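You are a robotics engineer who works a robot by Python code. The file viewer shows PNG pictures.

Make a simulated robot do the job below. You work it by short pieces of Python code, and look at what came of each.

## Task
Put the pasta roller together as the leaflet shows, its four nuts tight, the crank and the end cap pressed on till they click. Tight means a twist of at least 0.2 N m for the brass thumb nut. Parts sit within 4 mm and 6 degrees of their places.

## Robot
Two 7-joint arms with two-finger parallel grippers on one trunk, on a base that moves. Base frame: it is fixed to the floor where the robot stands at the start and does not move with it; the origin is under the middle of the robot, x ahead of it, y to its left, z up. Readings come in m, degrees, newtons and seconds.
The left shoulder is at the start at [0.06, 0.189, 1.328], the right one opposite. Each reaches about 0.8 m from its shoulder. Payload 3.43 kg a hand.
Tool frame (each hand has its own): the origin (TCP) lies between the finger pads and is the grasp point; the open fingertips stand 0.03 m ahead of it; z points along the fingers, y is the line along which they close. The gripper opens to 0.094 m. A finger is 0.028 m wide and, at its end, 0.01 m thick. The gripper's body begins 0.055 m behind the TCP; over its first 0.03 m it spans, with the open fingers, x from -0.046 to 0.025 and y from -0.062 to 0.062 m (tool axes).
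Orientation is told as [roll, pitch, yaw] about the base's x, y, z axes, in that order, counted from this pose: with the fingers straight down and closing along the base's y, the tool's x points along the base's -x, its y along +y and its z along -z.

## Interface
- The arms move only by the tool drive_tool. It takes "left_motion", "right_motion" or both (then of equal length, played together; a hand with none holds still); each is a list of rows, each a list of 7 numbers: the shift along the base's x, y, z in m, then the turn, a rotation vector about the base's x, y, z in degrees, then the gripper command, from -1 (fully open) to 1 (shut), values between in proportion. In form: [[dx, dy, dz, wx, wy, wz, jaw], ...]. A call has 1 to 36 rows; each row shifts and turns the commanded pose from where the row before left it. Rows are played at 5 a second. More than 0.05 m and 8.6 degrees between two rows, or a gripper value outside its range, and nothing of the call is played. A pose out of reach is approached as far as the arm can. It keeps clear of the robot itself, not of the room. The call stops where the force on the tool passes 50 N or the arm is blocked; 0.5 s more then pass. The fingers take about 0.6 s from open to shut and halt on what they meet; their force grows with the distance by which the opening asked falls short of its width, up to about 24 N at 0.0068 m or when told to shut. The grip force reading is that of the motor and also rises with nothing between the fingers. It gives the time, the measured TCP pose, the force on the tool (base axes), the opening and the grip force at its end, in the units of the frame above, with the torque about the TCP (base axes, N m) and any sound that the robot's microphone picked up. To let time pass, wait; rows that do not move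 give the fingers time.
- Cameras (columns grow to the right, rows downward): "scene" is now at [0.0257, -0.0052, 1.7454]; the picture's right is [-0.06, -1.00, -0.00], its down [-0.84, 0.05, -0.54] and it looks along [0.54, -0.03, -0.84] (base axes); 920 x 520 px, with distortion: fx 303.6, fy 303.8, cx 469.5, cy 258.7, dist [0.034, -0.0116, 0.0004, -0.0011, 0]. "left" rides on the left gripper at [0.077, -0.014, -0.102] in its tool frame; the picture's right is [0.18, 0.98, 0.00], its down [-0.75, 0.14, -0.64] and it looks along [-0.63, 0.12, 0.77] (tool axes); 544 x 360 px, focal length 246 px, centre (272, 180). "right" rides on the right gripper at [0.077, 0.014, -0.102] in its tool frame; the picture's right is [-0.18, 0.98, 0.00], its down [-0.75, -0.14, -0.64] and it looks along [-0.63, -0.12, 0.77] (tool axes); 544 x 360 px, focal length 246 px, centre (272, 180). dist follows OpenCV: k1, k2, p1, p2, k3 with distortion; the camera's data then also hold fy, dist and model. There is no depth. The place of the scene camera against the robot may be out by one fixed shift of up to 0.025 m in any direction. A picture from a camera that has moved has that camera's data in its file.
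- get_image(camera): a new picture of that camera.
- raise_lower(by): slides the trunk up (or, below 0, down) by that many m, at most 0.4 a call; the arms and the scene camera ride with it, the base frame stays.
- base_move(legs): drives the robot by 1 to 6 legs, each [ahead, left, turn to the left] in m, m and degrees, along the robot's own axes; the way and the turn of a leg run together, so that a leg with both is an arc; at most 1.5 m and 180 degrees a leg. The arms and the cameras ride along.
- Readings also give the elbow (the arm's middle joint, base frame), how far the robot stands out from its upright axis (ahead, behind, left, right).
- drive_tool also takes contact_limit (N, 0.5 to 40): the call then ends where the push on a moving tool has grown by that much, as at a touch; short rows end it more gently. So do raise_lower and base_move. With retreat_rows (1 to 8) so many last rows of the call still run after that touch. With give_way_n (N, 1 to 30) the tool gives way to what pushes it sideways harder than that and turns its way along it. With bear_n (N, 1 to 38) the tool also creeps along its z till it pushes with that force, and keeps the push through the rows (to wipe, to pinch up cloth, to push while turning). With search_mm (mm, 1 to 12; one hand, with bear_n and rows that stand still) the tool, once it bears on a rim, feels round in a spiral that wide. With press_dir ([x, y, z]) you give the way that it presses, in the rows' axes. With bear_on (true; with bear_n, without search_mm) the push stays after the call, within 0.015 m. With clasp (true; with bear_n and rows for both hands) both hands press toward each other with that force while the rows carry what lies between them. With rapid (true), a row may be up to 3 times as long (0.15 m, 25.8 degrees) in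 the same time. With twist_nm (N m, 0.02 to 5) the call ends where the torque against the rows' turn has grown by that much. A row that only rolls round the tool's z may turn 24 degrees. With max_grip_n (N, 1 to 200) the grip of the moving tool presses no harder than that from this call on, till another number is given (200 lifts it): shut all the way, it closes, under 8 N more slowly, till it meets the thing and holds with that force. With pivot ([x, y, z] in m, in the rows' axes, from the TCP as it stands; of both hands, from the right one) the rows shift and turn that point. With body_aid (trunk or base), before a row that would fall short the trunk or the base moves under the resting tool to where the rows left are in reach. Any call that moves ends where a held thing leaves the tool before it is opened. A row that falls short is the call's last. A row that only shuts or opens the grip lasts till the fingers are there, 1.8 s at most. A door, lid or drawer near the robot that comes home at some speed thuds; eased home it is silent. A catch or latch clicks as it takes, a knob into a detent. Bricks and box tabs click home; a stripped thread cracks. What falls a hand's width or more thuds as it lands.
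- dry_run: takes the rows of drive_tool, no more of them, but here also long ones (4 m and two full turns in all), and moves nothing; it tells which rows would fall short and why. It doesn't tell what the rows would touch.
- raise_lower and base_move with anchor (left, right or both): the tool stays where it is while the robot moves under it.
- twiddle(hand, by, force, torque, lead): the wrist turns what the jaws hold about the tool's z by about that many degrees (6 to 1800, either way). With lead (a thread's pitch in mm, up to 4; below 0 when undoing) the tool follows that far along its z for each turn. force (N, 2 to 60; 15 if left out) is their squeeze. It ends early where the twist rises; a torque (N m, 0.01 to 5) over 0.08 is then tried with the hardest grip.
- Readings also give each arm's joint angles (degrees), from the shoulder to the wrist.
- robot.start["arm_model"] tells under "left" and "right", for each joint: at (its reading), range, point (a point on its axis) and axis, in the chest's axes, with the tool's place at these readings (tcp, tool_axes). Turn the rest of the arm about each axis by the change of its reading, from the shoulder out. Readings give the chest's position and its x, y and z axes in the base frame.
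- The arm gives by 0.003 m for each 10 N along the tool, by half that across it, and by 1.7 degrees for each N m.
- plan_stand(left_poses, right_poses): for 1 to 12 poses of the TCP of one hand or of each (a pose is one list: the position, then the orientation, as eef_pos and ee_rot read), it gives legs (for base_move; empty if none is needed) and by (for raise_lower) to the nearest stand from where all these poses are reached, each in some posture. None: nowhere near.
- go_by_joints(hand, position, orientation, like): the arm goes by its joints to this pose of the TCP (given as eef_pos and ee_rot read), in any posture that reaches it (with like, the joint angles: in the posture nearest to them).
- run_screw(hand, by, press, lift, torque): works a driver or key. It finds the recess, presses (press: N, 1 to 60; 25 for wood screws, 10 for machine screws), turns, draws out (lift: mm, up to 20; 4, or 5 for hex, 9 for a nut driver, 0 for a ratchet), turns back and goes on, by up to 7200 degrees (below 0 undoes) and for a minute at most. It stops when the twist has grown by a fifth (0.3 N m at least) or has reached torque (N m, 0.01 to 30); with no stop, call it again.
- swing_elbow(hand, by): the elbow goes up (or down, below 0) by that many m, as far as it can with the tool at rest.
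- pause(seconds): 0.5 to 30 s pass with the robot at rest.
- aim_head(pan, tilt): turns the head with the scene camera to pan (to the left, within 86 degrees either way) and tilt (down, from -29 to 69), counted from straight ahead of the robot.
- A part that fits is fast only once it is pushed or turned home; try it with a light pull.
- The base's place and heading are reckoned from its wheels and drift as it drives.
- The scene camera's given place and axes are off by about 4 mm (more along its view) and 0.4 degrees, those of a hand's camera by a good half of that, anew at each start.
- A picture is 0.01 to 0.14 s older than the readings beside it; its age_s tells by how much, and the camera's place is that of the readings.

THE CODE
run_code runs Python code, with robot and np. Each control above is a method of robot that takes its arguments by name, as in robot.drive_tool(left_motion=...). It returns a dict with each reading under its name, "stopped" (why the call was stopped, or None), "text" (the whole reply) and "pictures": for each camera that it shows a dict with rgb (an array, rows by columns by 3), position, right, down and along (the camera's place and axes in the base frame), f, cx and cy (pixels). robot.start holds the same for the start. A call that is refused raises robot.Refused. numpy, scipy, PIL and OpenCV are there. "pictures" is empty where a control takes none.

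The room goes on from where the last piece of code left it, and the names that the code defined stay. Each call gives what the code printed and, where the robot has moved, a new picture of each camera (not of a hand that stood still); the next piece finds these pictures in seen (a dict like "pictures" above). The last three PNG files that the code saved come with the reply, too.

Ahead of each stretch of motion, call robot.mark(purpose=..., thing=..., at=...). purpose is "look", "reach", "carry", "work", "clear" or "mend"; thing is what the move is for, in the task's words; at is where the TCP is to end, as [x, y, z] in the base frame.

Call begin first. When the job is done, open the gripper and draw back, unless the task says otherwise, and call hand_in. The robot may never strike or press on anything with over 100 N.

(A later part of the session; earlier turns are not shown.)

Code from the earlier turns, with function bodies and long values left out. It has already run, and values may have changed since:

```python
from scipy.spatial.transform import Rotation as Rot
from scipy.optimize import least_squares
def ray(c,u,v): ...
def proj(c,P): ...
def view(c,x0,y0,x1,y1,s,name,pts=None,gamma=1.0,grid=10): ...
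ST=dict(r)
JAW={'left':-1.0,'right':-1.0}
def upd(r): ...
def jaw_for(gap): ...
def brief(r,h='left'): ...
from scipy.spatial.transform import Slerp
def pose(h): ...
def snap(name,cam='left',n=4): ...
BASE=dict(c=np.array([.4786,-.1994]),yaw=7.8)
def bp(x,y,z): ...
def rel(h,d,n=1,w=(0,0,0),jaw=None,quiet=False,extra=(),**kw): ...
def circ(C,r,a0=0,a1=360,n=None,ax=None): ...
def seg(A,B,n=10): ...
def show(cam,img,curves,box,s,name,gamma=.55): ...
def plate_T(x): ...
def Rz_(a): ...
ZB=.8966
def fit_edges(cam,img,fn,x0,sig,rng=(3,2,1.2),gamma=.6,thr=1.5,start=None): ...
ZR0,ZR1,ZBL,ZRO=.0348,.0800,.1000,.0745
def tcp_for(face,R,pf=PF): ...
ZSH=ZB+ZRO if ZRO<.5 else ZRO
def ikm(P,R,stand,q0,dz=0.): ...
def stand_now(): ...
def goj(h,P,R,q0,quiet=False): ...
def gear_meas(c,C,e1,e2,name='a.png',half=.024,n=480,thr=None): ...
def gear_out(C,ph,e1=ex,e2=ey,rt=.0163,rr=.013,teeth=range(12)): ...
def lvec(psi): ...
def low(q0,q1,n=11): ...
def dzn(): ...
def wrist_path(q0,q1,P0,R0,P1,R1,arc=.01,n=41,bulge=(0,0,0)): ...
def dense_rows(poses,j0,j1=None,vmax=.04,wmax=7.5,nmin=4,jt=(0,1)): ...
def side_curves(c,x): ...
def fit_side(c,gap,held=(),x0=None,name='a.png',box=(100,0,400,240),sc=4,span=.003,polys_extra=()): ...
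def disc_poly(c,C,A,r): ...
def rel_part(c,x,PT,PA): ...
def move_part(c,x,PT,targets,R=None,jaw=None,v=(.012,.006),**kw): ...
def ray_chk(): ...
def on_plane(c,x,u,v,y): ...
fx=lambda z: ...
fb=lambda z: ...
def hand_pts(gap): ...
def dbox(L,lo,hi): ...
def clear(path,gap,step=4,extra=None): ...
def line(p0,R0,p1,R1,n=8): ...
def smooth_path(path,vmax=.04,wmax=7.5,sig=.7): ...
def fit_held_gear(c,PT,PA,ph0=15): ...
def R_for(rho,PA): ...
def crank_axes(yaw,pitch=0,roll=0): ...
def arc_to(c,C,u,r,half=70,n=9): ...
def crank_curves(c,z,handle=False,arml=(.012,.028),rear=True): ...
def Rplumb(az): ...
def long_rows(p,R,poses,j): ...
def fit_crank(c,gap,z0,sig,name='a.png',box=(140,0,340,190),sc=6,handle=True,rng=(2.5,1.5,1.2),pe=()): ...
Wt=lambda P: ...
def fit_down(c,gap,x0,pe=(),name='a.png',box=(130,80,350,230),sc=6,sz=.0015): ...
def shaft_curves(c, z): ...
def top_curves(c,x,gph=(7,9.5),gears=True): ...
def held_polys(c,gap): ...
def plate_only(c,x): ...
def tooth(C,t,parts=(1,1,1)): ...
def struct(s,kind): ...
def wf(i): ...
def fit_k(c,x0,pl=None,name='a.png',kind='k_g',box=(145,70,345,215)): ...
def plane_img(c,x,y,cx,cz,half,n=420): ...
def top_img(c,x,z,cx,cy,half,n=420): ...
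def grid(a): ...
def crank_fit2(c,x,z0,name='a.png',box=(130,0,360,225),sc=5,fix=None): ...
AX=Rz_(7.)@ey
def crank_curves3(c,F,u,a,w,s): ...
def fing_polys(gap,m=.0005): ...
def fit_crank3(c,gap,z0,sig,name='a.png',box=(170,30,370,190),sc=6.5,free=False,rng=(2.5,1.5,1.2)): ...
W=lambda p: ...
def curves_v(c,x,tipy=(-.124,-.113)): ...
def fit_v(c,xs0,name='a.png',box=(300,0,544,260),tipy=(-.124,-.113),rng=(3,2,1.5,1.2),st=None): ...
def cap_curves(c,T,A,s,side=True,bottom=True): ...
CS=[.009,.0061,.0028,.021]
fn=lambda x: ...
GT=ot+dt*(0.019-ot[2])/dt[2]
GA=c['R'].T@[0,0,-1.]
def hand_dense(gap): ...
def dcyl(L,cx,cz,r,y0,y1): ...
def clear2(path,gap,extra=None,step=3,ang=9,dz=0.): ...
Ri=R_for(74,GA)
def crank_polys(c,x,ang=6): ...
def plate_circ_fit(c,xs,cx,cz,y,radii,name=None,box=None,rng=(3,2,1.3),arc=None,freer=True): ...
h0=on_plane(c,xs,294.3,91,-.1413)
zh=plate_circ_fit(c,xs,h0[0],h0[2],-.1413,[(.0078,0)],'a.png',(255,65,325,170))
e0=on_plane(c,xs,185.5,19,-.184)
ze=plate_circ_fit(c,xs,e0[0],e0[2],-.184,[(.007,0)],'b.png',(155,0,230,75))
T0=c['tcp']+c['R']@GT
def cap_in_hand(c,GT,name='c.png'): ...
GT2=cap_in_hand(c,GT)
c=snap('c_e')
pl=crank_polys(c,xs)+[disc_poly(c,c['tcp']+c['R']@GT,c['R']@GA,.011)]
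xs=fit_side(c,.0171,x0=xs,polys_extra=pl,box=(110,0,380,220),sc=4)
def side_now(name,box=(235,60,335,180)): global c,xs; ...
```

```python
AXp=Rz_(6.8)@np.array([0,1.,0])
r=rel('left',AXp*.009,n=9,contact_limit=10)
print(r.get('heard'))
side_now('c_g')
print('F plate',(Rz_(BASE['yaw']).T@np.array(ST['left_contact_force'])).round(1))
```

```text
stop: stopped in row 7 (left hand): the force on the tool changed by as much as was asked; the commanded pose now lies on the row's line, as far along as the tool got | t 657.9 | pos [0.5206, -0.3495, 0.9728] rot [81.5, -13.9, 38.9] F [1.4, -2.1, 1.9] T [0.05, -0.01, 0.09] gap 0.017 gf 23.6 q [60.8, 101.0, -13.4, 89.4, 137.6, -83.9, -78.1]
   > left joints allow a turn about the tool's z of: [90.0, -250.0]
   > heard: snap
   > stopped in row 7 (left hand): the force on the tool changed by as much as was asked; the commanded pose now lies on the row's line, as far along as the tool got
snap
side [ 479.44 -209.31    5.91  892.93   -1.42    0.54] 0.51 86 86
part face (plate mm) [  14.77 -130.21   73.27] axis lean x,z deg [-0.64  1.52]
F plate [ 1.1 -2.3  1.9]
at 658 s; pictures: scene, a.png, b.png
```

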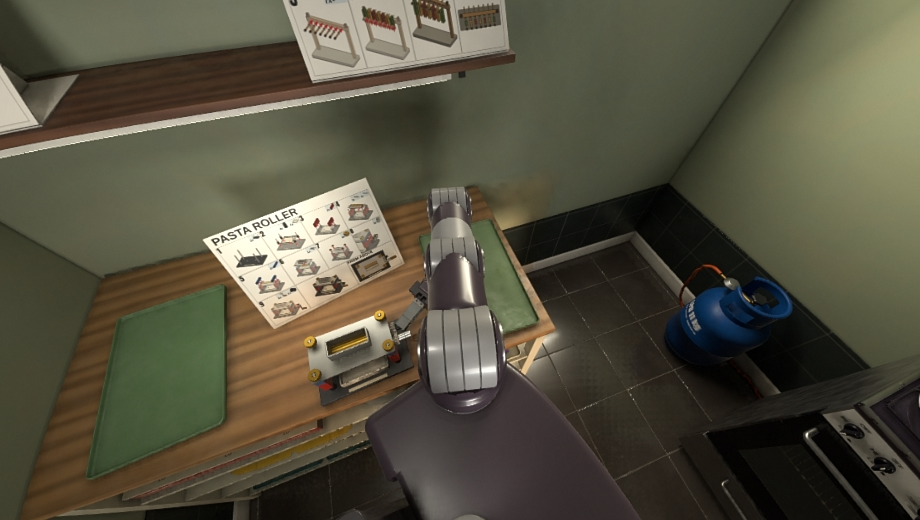

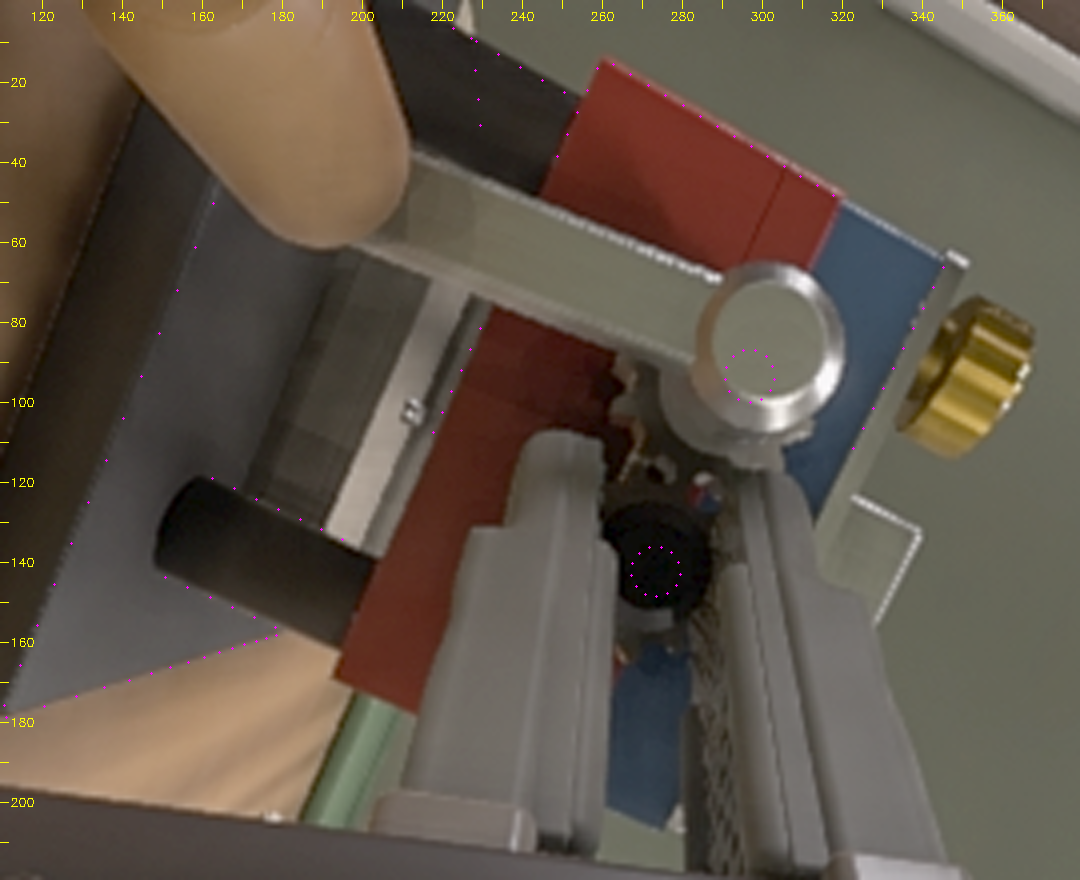

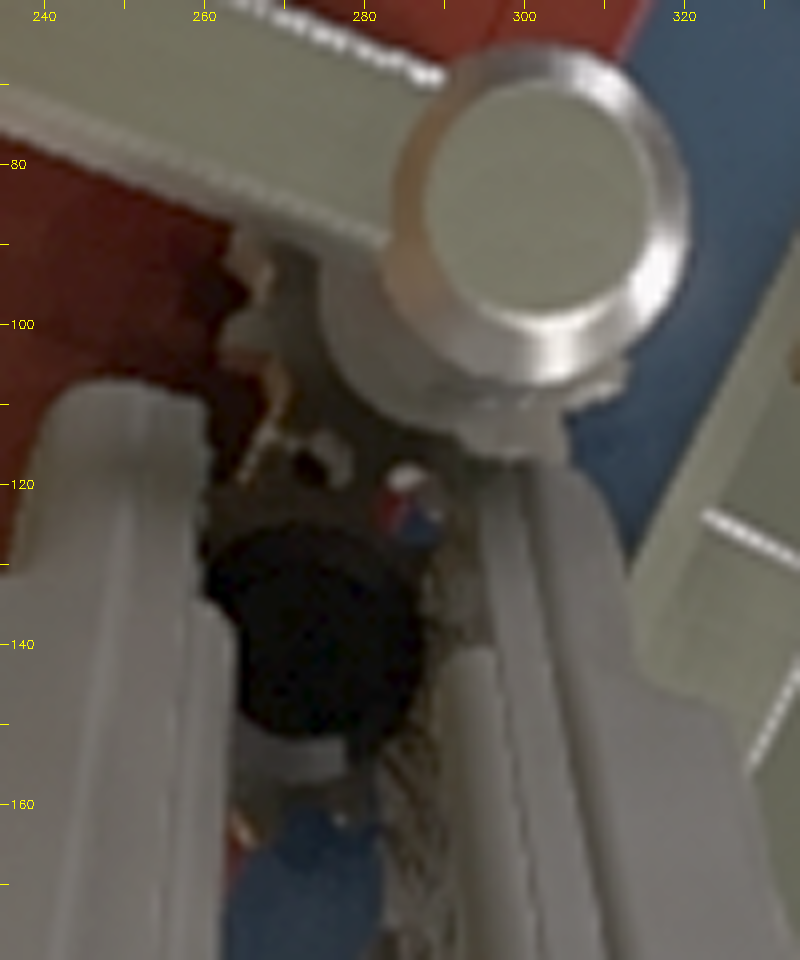

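```python
robot.mark(purpose='work',thing='end cap',at=[float(v) for v in (pose('left')[0]-AXp*.005)])
r=rel('left',-AXp*.0066,n=12,contact_limit=3.8)
print(r.get('heard'))
side_now('c_h')
print('F plate',(Rz_(BASE['yaw']).T@np.array(ST['left_contact_force'])).round(1))
```

```text
stop: stopped in row 7 (left hand): the force on the tool changed by as much as was asked; the commanded pose now lies on the row's line, as far along as the tool got | t 659.8 | pos [0.5228, -0.3502, 0.9724] rot [81.6, -13.9, 38.8] F [-0.2, 0.2, 2.2] T [0.04, 0.03, 0.05] gap 0.017 gf 23.9 q [60.7, 101.2, -13.4, 89.0, 137.7, -84.2, -78.2]
   > left joints allow a turn about the tool's z of: [90.0, -250.0]
   > stopped in row 7 (left hand): the force on the tool changed by as much as was asked; the commanded pose now lies on the row's line, as far along as the tool got
None
side [ 479.61 -209.27    6.26  892.72   -1.1     0.71] 0.52 85 86
part face (plate mm) [  14.52 -130.9    73.62] axis lean x,z deg [-0.34  1.24]
F plate [-0.2  0.2  2.2]
at 660 s; pictures: scene, a.png, b.png
```

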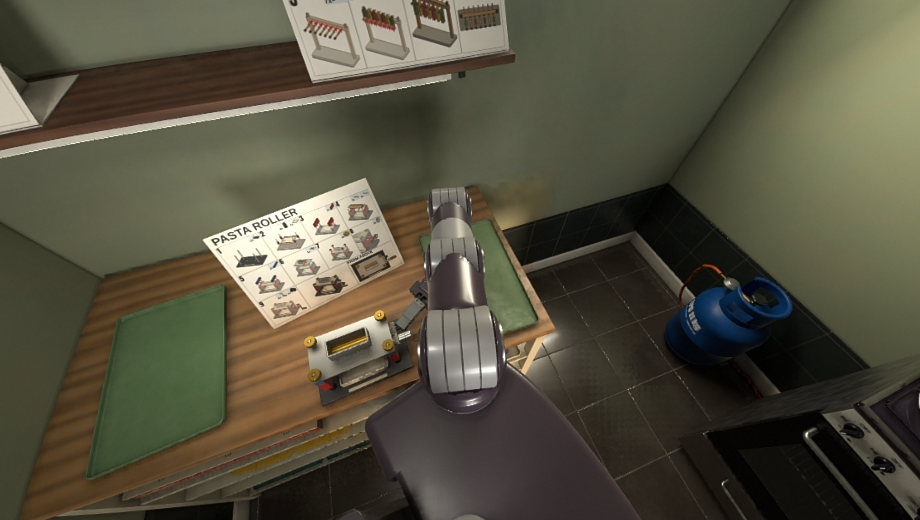

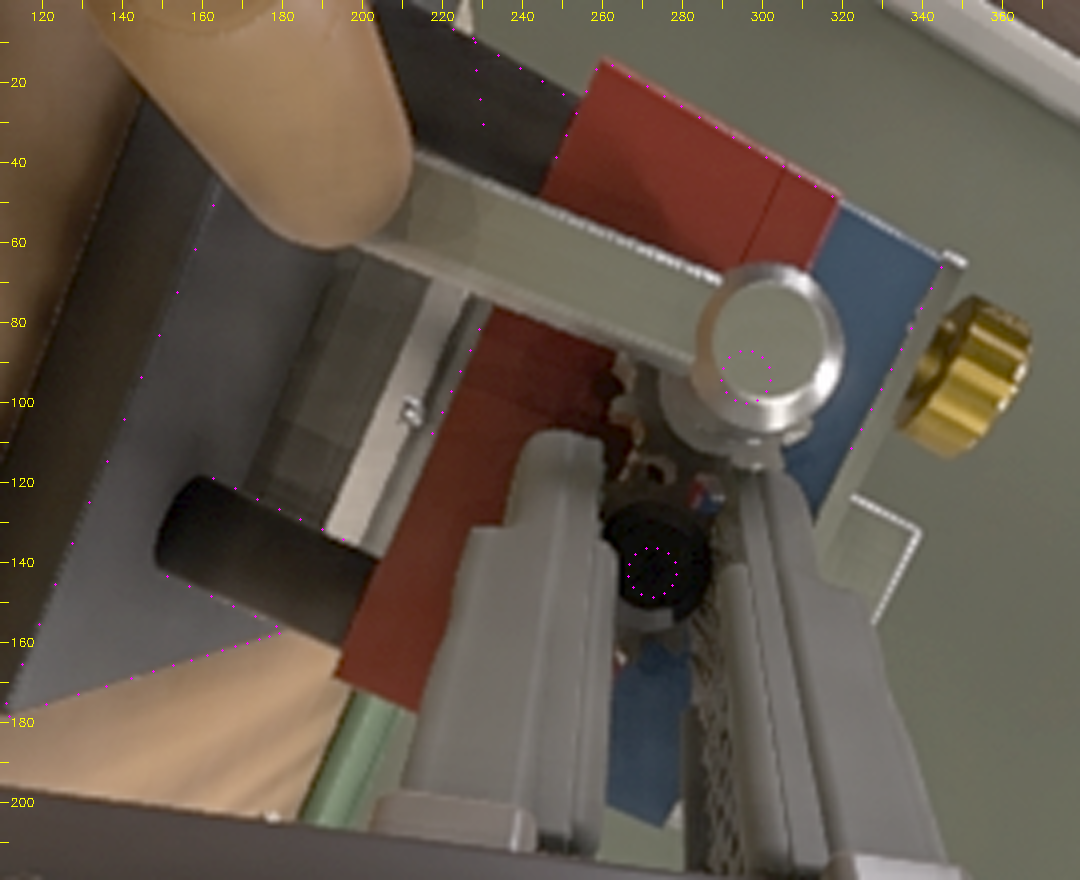

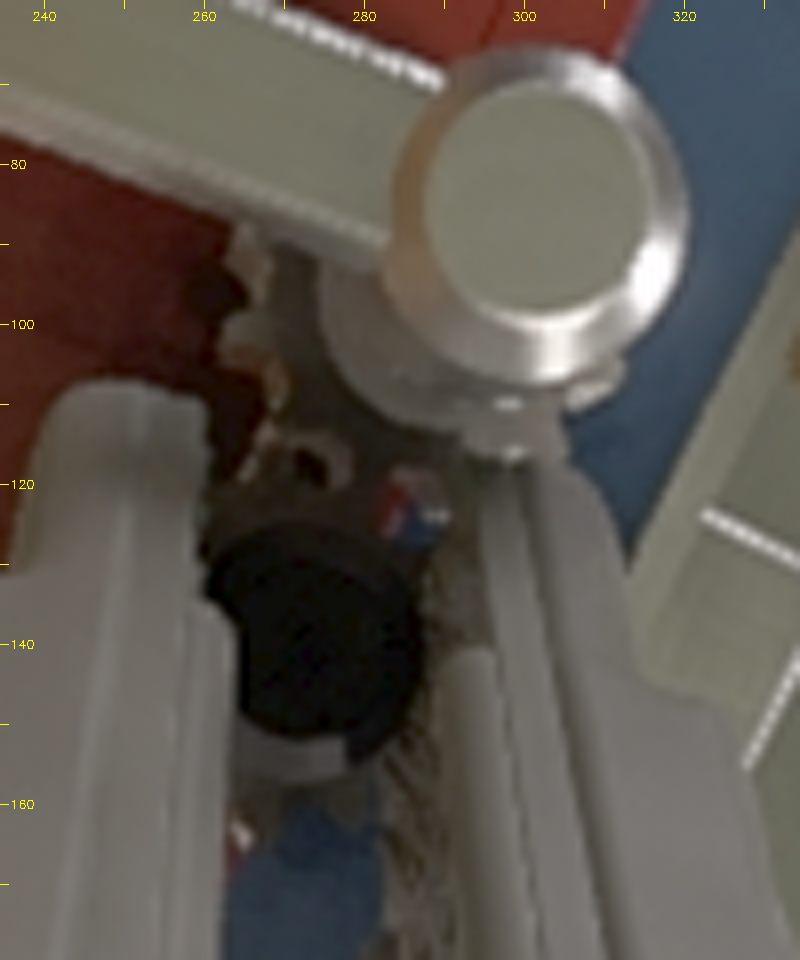

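```python
for y in(-.135,-.138,-.141,-.144):
    a=on_plane(c,xs,302.5,65.3,y);b=on_plane(c,xs,301.5,107.5,y);print(y,'hub dia',np.linalg.norm(a-b)*1e3,(a+b)*500)
def arm_fit(c,xs,a0=7.,name='a.png',hub=(-.0166,.0738),box=(190,20,340,150)):
    O,R=plate_T(xs)
    def fn(z):
        t=np.radians(z[0]);a=np.array([np.sin(t),0,-np.cos(t)]);w=np.array([np.cos(t),0,np.sin(t)]);H=np.array([z[1],-.1408,hub[1]])
        L=[seg(H+a*.013-w*(.0057+z[2]),H+a*.042-w*(.0057+z[2]),20),seg(H+a*.013+w*(.0057+z[3])+[0,.005,0],H+a*.042+w*(.0057+z[3])+[0,.005,0],20)]
        return [O+l@R.T for l in L]
    z,rms,n,N=fit_edges(c,c['rgb'],fn,[a0,hub[0],0,0],[5,.001,.0005,.0005],rng=(4,2.5,1.5),thr=1.)
    print('arm angle %.2f hub x %.2f'%(z[0],z[1]*1e3),(z[2:]*1e3).round(2),round(rms,2),n,N)
    if name: show(c,c['rgb'],fn(z),box,7,name,gamma=.6)
    return z
za=arm_fit(c,xs)
O,Rp_=plate_T(xs);Rt=Rp_.T@c['R'];Tt=Rp_.T@(c['tcp']-O);print(Tt*1e3);print(Rt.round(3))
for g in(.017,.046): print(g,[( (Tt+Rt@[.014,s*g/2,.03])*1e3).round(1) for s in(-1,1)])
print(proj(c,np.array([c['tcp']+c['R']@[.014,s*.0085,.03] for s in(-1,1)])).round(1))
```

```text
-0.135 hub dia 21.191802097977728 [ -17.6253 -135.       74.8337]
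-0.138 hub dia 20.713305575213578 [ -16.7663 -138.       74.4578]
-0.141 hub dia 20.234809052449442 [ -15.9073 -141.       74.0819]
-0.144 hub dia 19.756312529685285 [ -15.0483 -144.       73.706 ]
arm angle 6.49 hub x -15.85 [0.16 0.35] 0.24 39 40
[  26.5165 -145.4115   76.9403]
[[-0.815 -0.293 -0.5  ]
 [-0.517 -0.022  0.856]
 [-0.261  0.956 -0.133]]
0.017 [array([   2.6, -126.8,   61.2]), array([  -2.4, -127.2,   77.4])]
0.046 [array([   6.8, -126.5,   47.3]), array([  -6.6, -127.5,   91.3])]
[[260.9 111.7]
 [290.6 116.8]]
at 660 s; pictures: a.png
```

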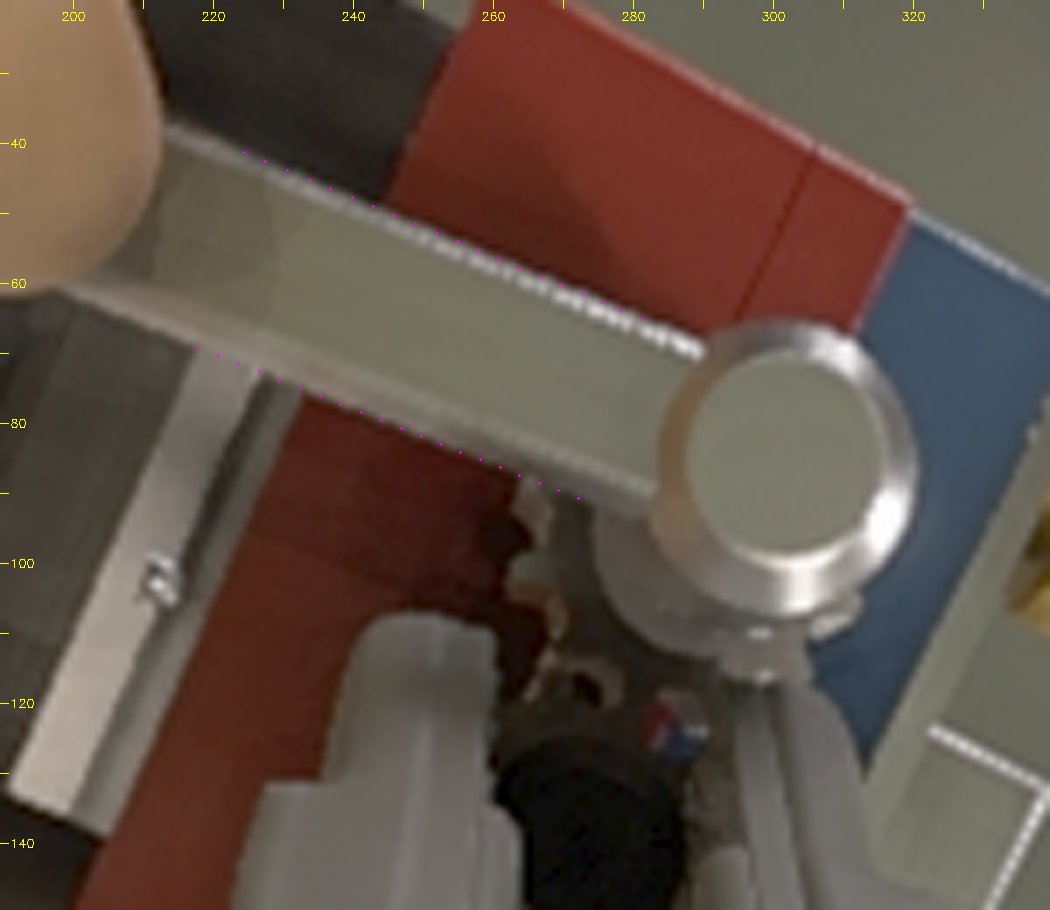

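```python
j=jaw_for(.046);Rz7=Rz_(6.6)
cum=np.array([(0,0),(0,-2),(-.5,-6),(-3,-10),(-7,-12),(-10.5,-12),(-12.7,-12),(-14.2,-12),(-15.2,-12)])*1e-3
d=np.diff(np.c_[cum,np.zeros(len(cum))],axis=0)@Rz7.T
rows=[[*map(float,v),0,0,0,j] for v in d]
p,R=pose('left');pe=p+d.sum(0)
clear2([(p,R),(p+d[:3].sum(0),R),(pe,R)],.046,None,step=1,ang=6.5,dz=xs[3]-ZB)
robot.mark(purpose='clear',thing='end cap',at=[float(v) for v in p+d[:3].sum(0)])
r=upd(robot.drive_tool(left_motion=[[0,0,0,0,0,0,j]]));JAW['left']=j;brief(r)
robot.mark(purpose='work',thing='crank',at=[float(v) for v in pe])
r=upd(robot.drive_tool(left_motion=rows,contact_limit=3));brief(r)
c=snap('c_i')
pl=crank_polys(c,xs,ang=2)
xs=fit_side(c,ST['left_finger_gap'],x0=xs,polys_extra=pl,box=(110,0,380,220),sc=4)
za=arm_fit(c,xs,a0=1.,name='b.png',box=(170,40,330,190))
```

```text
0 [ 0.523 -0.349  0.972] hub 11.8 arm 14.6 handle 21.6 gearF 17.9 gearB 7.6 plate 40 frame 15
1 [ 0.521 -0.36   0.972] hub 10.7 arm 9.9 handle 16.1 gearF 24.9 gearB 15.5 plate 43 frame 25
2 [ 0.509 -0.363  0.972] hub 10.7 arm -1.8 handle 10.9 gearF 22.0 gearB 16.9 plate 44 frame 26
stop: None | t 660.4 | pos [0.521, -0.3489, 0.9718] rot [81.6, -13.9, 38.8] F [-0.5, -0.7, 0.3] T [0.02, 0.01, 0.01] gap 0.0459 gf 0.1 q [60.6, 101.2, -13.4, 89.0, 137.8, -84.2, -78.1]
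   > left joints allow a turn about the tool's z of: [90.0, -250.0]
stop: None | t 662.2 | pos [0.509, -0.3627, 0.9724] rot [81.6, -13.9, 38.8] F [0.0, 0.2, 1.0] T [-0.01, -0.01, -0.02] gap 0.0459 gf 0.1 q [58.1, 100.3, -12.3, 91.1, 140.1, -82.5, -76.6]
   > left joints allow a turn about the tool's z of: [90.0, -240.0]
side [ 480.15 -209.59    5.12  891.21   -1.81    0.53] 0.36 75 79
arm angle 1.05 hub x -14.62 [0.1 0.6] 0.17 35 40
at 662 s; pictures: scene, left, a.png, b.png
```

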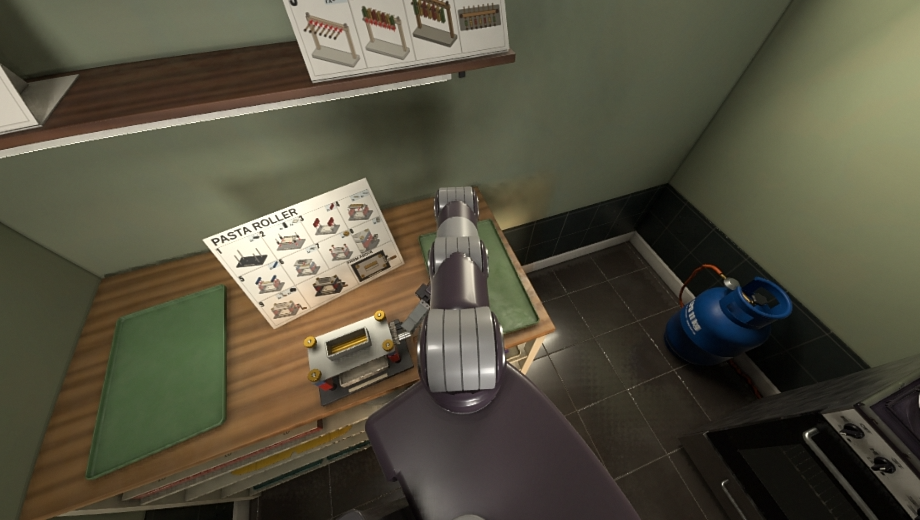

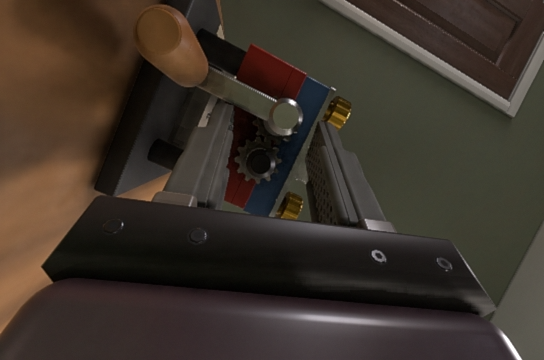

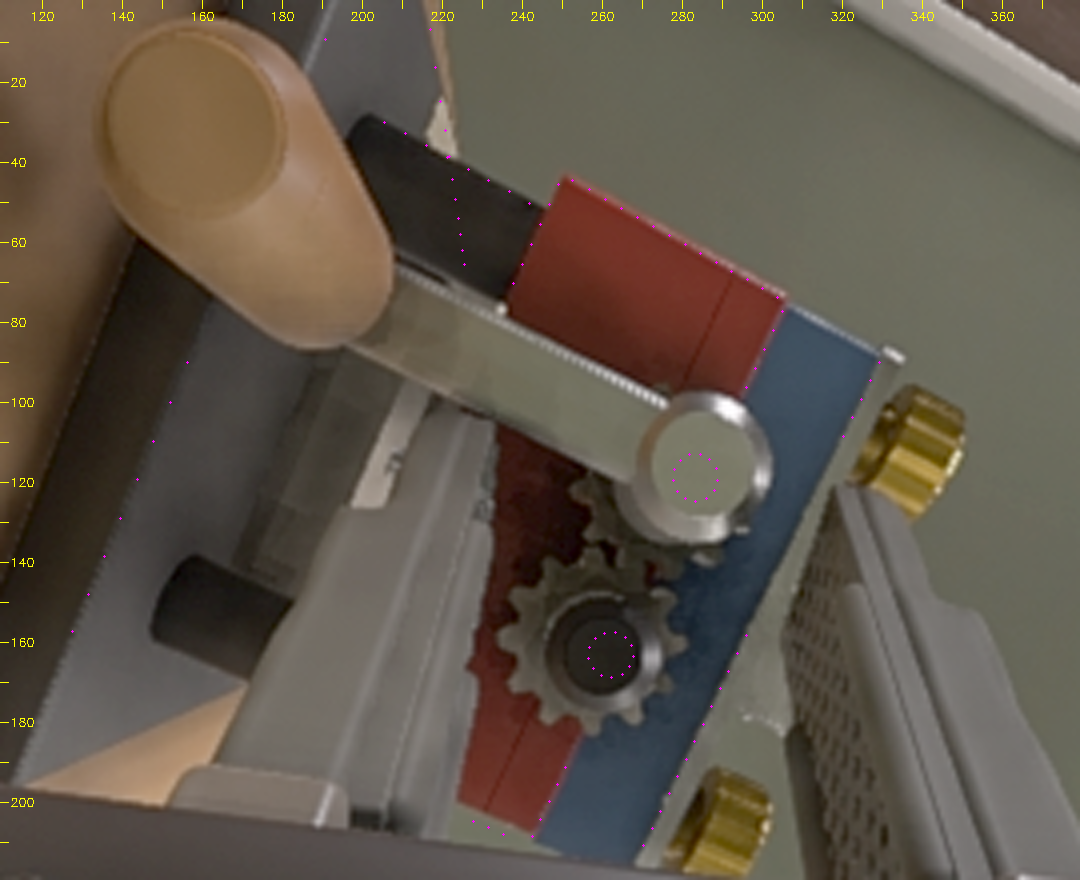

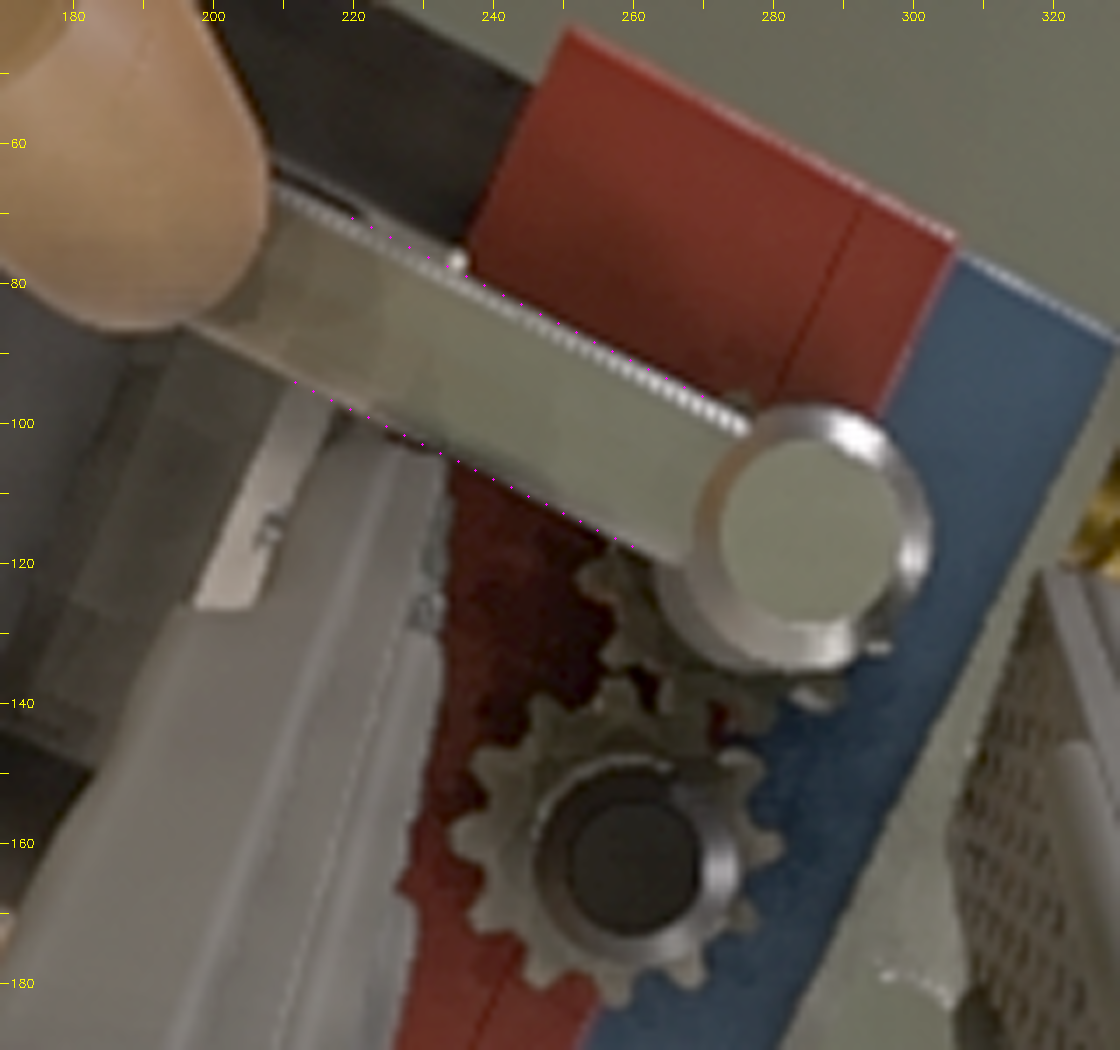

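```python
p,R=pose('left');Rz7=Rz_(7.);L=lambda *v:Rz7@np.array(v)*1e-3
Rx=lambda a:Rot.from_rotvec(Rz7[:,0]*np.radians(a)).as_matrix()
wp=[(p,R),(p+L(6,-3,0),R),(p+L(14,-22,3),R),(p+L(24,-50,35),Rx(-10)@R),(p+L(36,-70,135),Rx(-38)@R)]
path=[]
for (a,Ra),(b,Rb) in zip(wp[:-1],wp[1:]):
    S=Slerp([0,1],Rot.from_matrix([Ra,Rb]));path+=[(a+(b-a)*t,S(t).as_matrix()) for t in np.linspace(0,1,8)[:-1]]
path.append(wp[-1])
rows=dense_rows(path,JAW['left'],jaw_for(.06),vmax=.022,wmax=6,jt=(.4,1))
# soften the first rows so that the fingertip leaves the arm cleanly
cum=[(p,R)]
for q in rows: cum.append((cum[-1][0]+q[:3],Rot.from_rotvec(q[3:6],degrees=True).as_matrix()@cum[-1][1]))
fine=[]
for (a,Ra),(b,Rb) in zip(cum[:-1],cum[1:]):
    S=Slerp([0,1],Rot.from_matrix([Ra,Rb]));fine+=[(a+(b-a)*t,S(t).as_matrix()) for t in(0,.5)]
clear2(fine[:14]+[cum[-1]],.046,None,step=1,ang=1,dz=-.003)
print(len(rows),np.round(rows[:3],4).tolist());print(robot.dry_run(left_motion=rows)['text'][:500])
print(ikm(*cum[-1],stand_now(),np.array(ST['left_joint angles'],float),dz=dzn()))
```

```text
0 [ 0.508 -0.362  0.971] hub 9.6 arm -0.6 handle 11.3 gearF 20.0 gearB 15.6 plate 42 frame 25
1 [ 0.511 -0.363  0.971] hub 8.8 arm 2.3 handle 12.4 gearF 22.2 gearB 17.1 plate 43 frame 26
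2 [ 0.514 -0.364  0.971] hub 8.4 arm 5.2 handle 13.9 gearF 24.5 gearB 18.6 plate 44 frame 28
3 [ 0.518 -0.371  0.972] hub 11.8 arm 10.5 handle 16.5 gearF 31.7 gearB 25.5 plate 47 frame 35
4 [ 0.522 -0.377  0.973] hub 17.5 arm 17.6 handle 19.3 gearF 39.0 gearB 32.4 plate 51 frame 42
5 [ 0.526 -0.384  0.98 ] hub 27.1 arm 26.4 handle 25.5 gearF 48.1 gearB 40.8 plate 60 frame 49
6 [ 0.53  -0.392  0.986] hub 34.7 arm 35.5 handle 31.8 gearF 57.2 gearB 49.3 plate 69 frame 56
7 [ 0.533 -0.398  0.994] hub 41.9 arm 43.8 handle 39.2 gearF 65.5 gearB 57.4 plate 80 frame 62
8 [ 0.536 -0.405  1.002] hub 50.2 arm 52.2 handle 47.0 gearF 74.1 gearB 65.7 plate 90 frame 68
9 [ 0.538 -0.408  1.012] hub 56.3 arm 58.4 handle 56.5 gearF 79.9 gearB 71.1 plate 100 frame 72
10 [ 0.54  -0.411  1.022] hub 63.3 arm 65.5 handle 66.5 gearF 86.4 gearB 77.1 plate 110 frame 76
11 [ 0.542 -0.413  1.032] hub 70.1 arm 72.5 handle 77.1 gearF 92.3 gearB 82.7 plate 120 frame 80
12 [ 0.543 -0.415  1.043] hub 77.7 arm 80.2 handle 87.9 gearF 98.8 gearB 89.0 plate 130 frame 85
13 [ 0.545 -0.417  1.053] hub 85.8 arm 88.4 handle 98.8 gearF 105.9 gearB 96.1 plate 141 frame 90
14 [ 0.552 -0.427  1.106] hub 131.8 arm 134.8 handle 155.7 gearF 147.7 gearB 138.7 plate 195 frame 125
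10 [[0.0061, -0.0022, 0.0, 0.0, 0.0, 0.0, 0.0213], [0.0076, -0.013, 0.0022, 0.0, 0.0, 0.0, 0.0213], [0.0077, -0.0147, 0.0125, -3.6209, -0.4446, 0.0, 0.0213]]
every row is in reach
(np.float64(0.0005703259411419247), array([  58.1795,   48.2944,   12.3481,  101.0974,  154.9924,  -66.5196, -109.1439]))
at 662 s; pictures: scene
```

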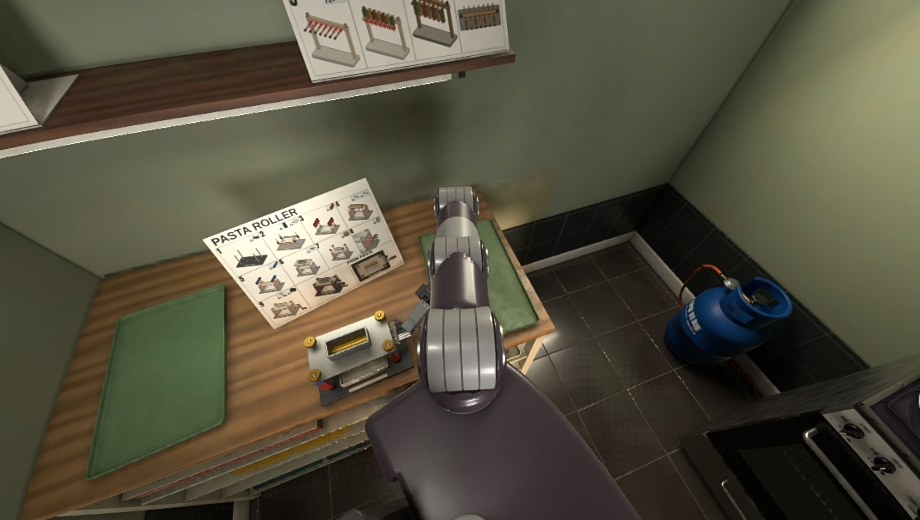

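```python
rows=dense_rows(path,JAW['left'],-1.,vmax=.022,wmax=6,jt=(.45,1))
robot.mark(purpose='clear',thing='pasta roller',at=[float(v) for v in wp[-1][0]])
r=upd(robot.drive_tool(left_motion=rows));JAW['left']=-1;brief(r)
c=snap('c_j');sc=snap('sc_end','scene')
view(c,150,20,400,240,4,'a.png',gamma=.65)
view(sc,195,170,460,420,4,'b.png',gamma=.8)
```

```text
stop: None | t 664.7 | pos [0.5526, -0.4293, 1.1075] rot [49.6, 7.5, 40.9] F [0.6, -0.3, 0.1] T [-0.01, 0.02, 0.02] gap 0.0939 gf 0.1 q [58.0, 62.2, -15.8, 116.2, 155.6, -65.4, -109.2]
   > left joints allow a turn about the tool's z of: [60.0, -280.0]
at 665 s; pictures: scene, left, a.png, b.png
```

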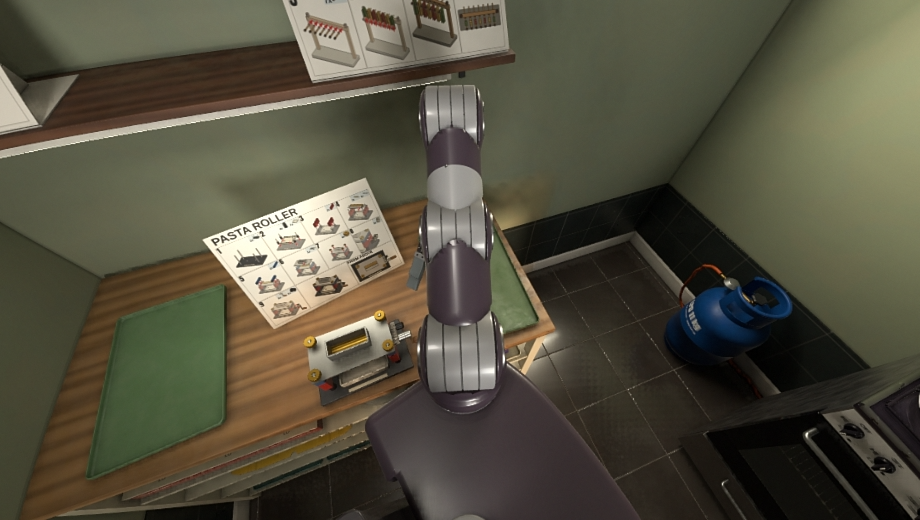

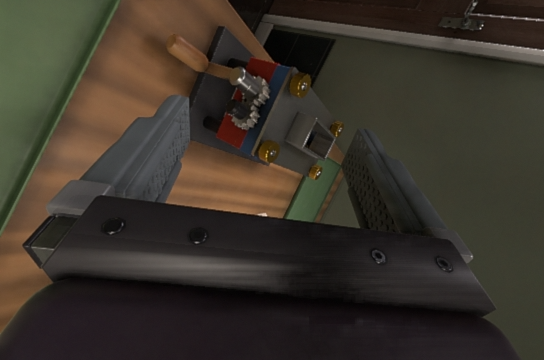

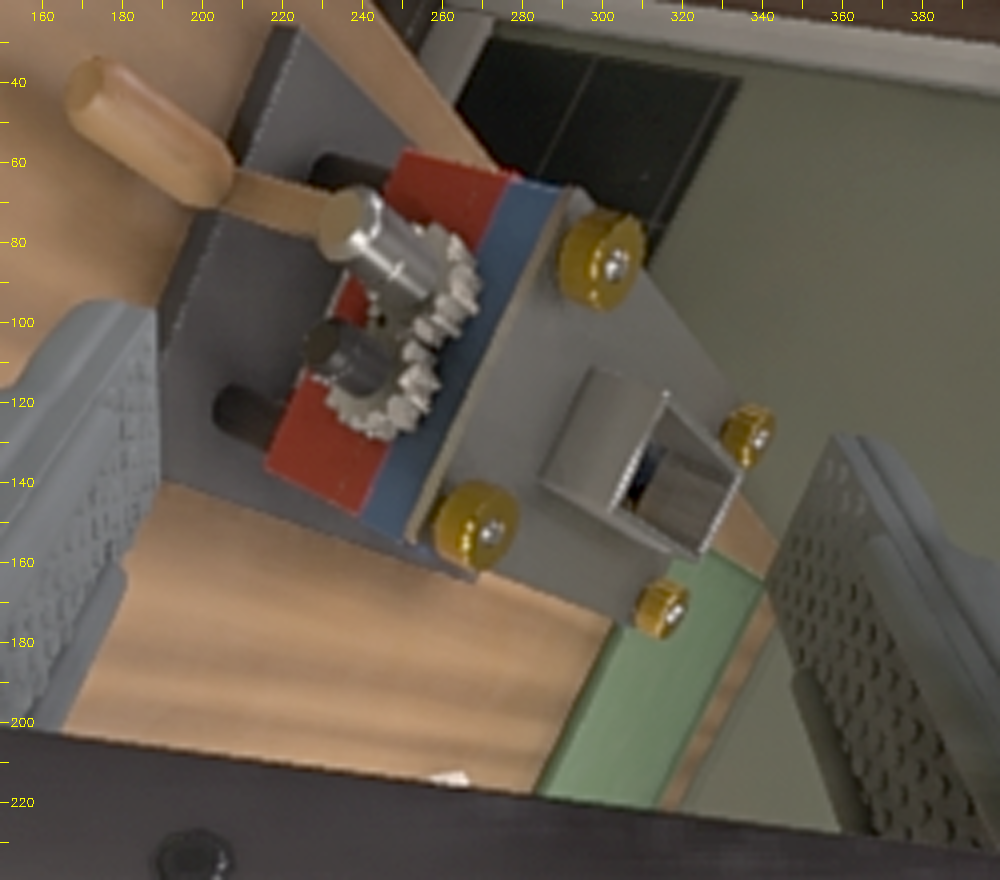

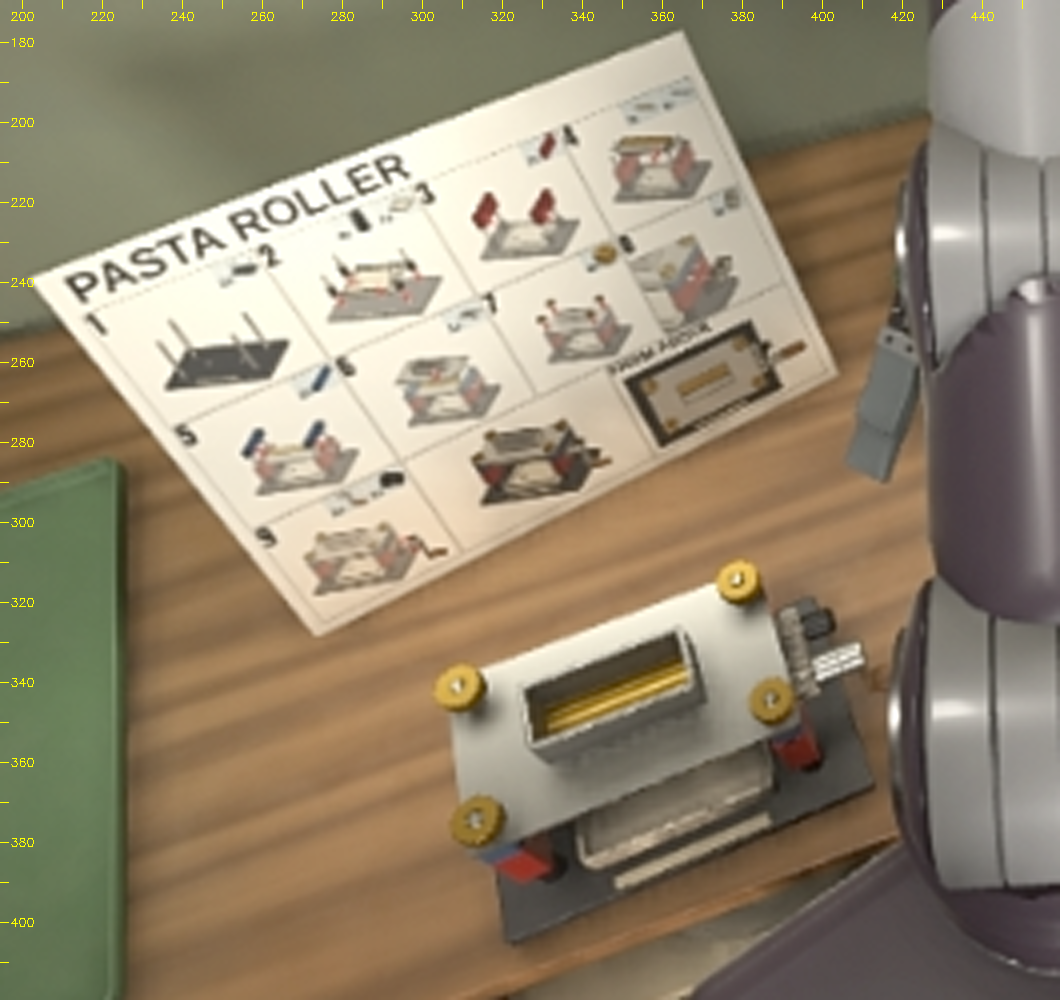

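```python
x0=np.array([*BASE['c'],BASE['yaw'],ZB-.002,0,0])
O,R_=plate_T(x0)
# coarse start from the corners of the red block's outer face
pts=np.array([[-.0558,-.095,ZR0],[.0548,-.095,ZR0],[-.0558,-.095,ZR1],[.0548,-.095,ZR1]]);uv=np.array([[250,57],[215.5,136],[276.5,64],[239,148]])
f=lambda z:np.r_[(proj(c,plate_T(np.r_[z[:2],x0[2],z[2],0,0])[0]+pts@R_.T)-uv).ravel()]
z=least_squares(f,[x0[0],x0[1],x0[3]]).x;x1=np.r_[z[:2],x0[2],z[2],0,0];print(x1,f(z).round(1))
xe=fit_side(c,.094,x0=x1,polys_extra=crank_polys(c,x1,ang=1)+[disc_poly(c,bp(.0145,-.125,ZSH),AX,.013)],name=None)
O,R_=plate_T(xe);W=lambda q:O+R_@np.array(q);ax=(R_[:,0],R_[:,2])
cv=[circ(W([.0145,-.131,.074]),.0061,ax=ax,n=16),circ(W([.0145,-.110,.074]),.009,ax=ax,n=20),circ(W([-.0158,-.144,.0738]),.0072,ax=ax,n=16),circ(W([-.0158,-.111,.0738]),.01,ax=ax,n=20),circ(W([-.0158,-.184,.0738-.055]),.0072,ax=ax,n=16)]+side_curves(c,xe)[:4]
show(c,c['rgb'],cv,(155,20,300,160),7,'a.png',gamma=.6)
def on_x(u,v,xv):
    o=R_.T@(c['position']-O);d=R_.T@ray(c,u,v)[1];return o,d
for nm,(u,v),zz in(('cap top',(230,106),.074),('hub top',(235,76),.0738),('handle end',(171,41.5),.0188)):
    o,d=on_x(u,v,0);print(nm,((o+d*(zz-o[2])/d[2])*1e3).round(1))
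print(ST['left_finger_gap'],ST['right_finger_gap'],ST['right_eef_pos'])
```

```text
[ 0.478  -0.2039  7.      0.8939  0.      0.    ] [-0.4  0.2 -0.1 -0.1  0.3 -0.1  0.1 -0. ]
side [ 478.44 -206.18    6.8   893.48   -0.82   -0.12] 0.37 144 149
cap top [  15.8 -132.2   74. ]
hub top [ -13.8 -143.    73.8]
handle end [ -15.  -186.6   18.8]
0.0939 0.0942 [-0.2646, -0.8692, 1.1349]
at 665 s; pictures: a.png
```

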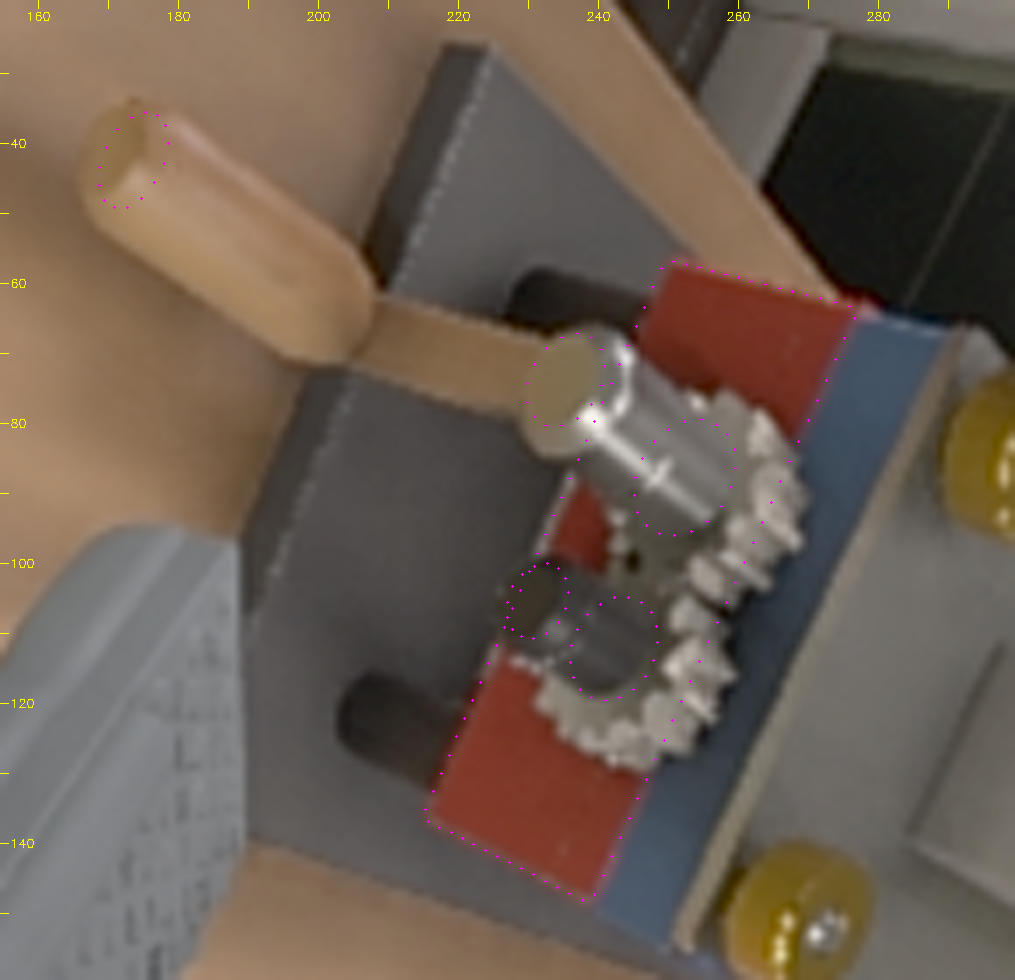

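Request:
hand_in()

```text
Handed in.
```

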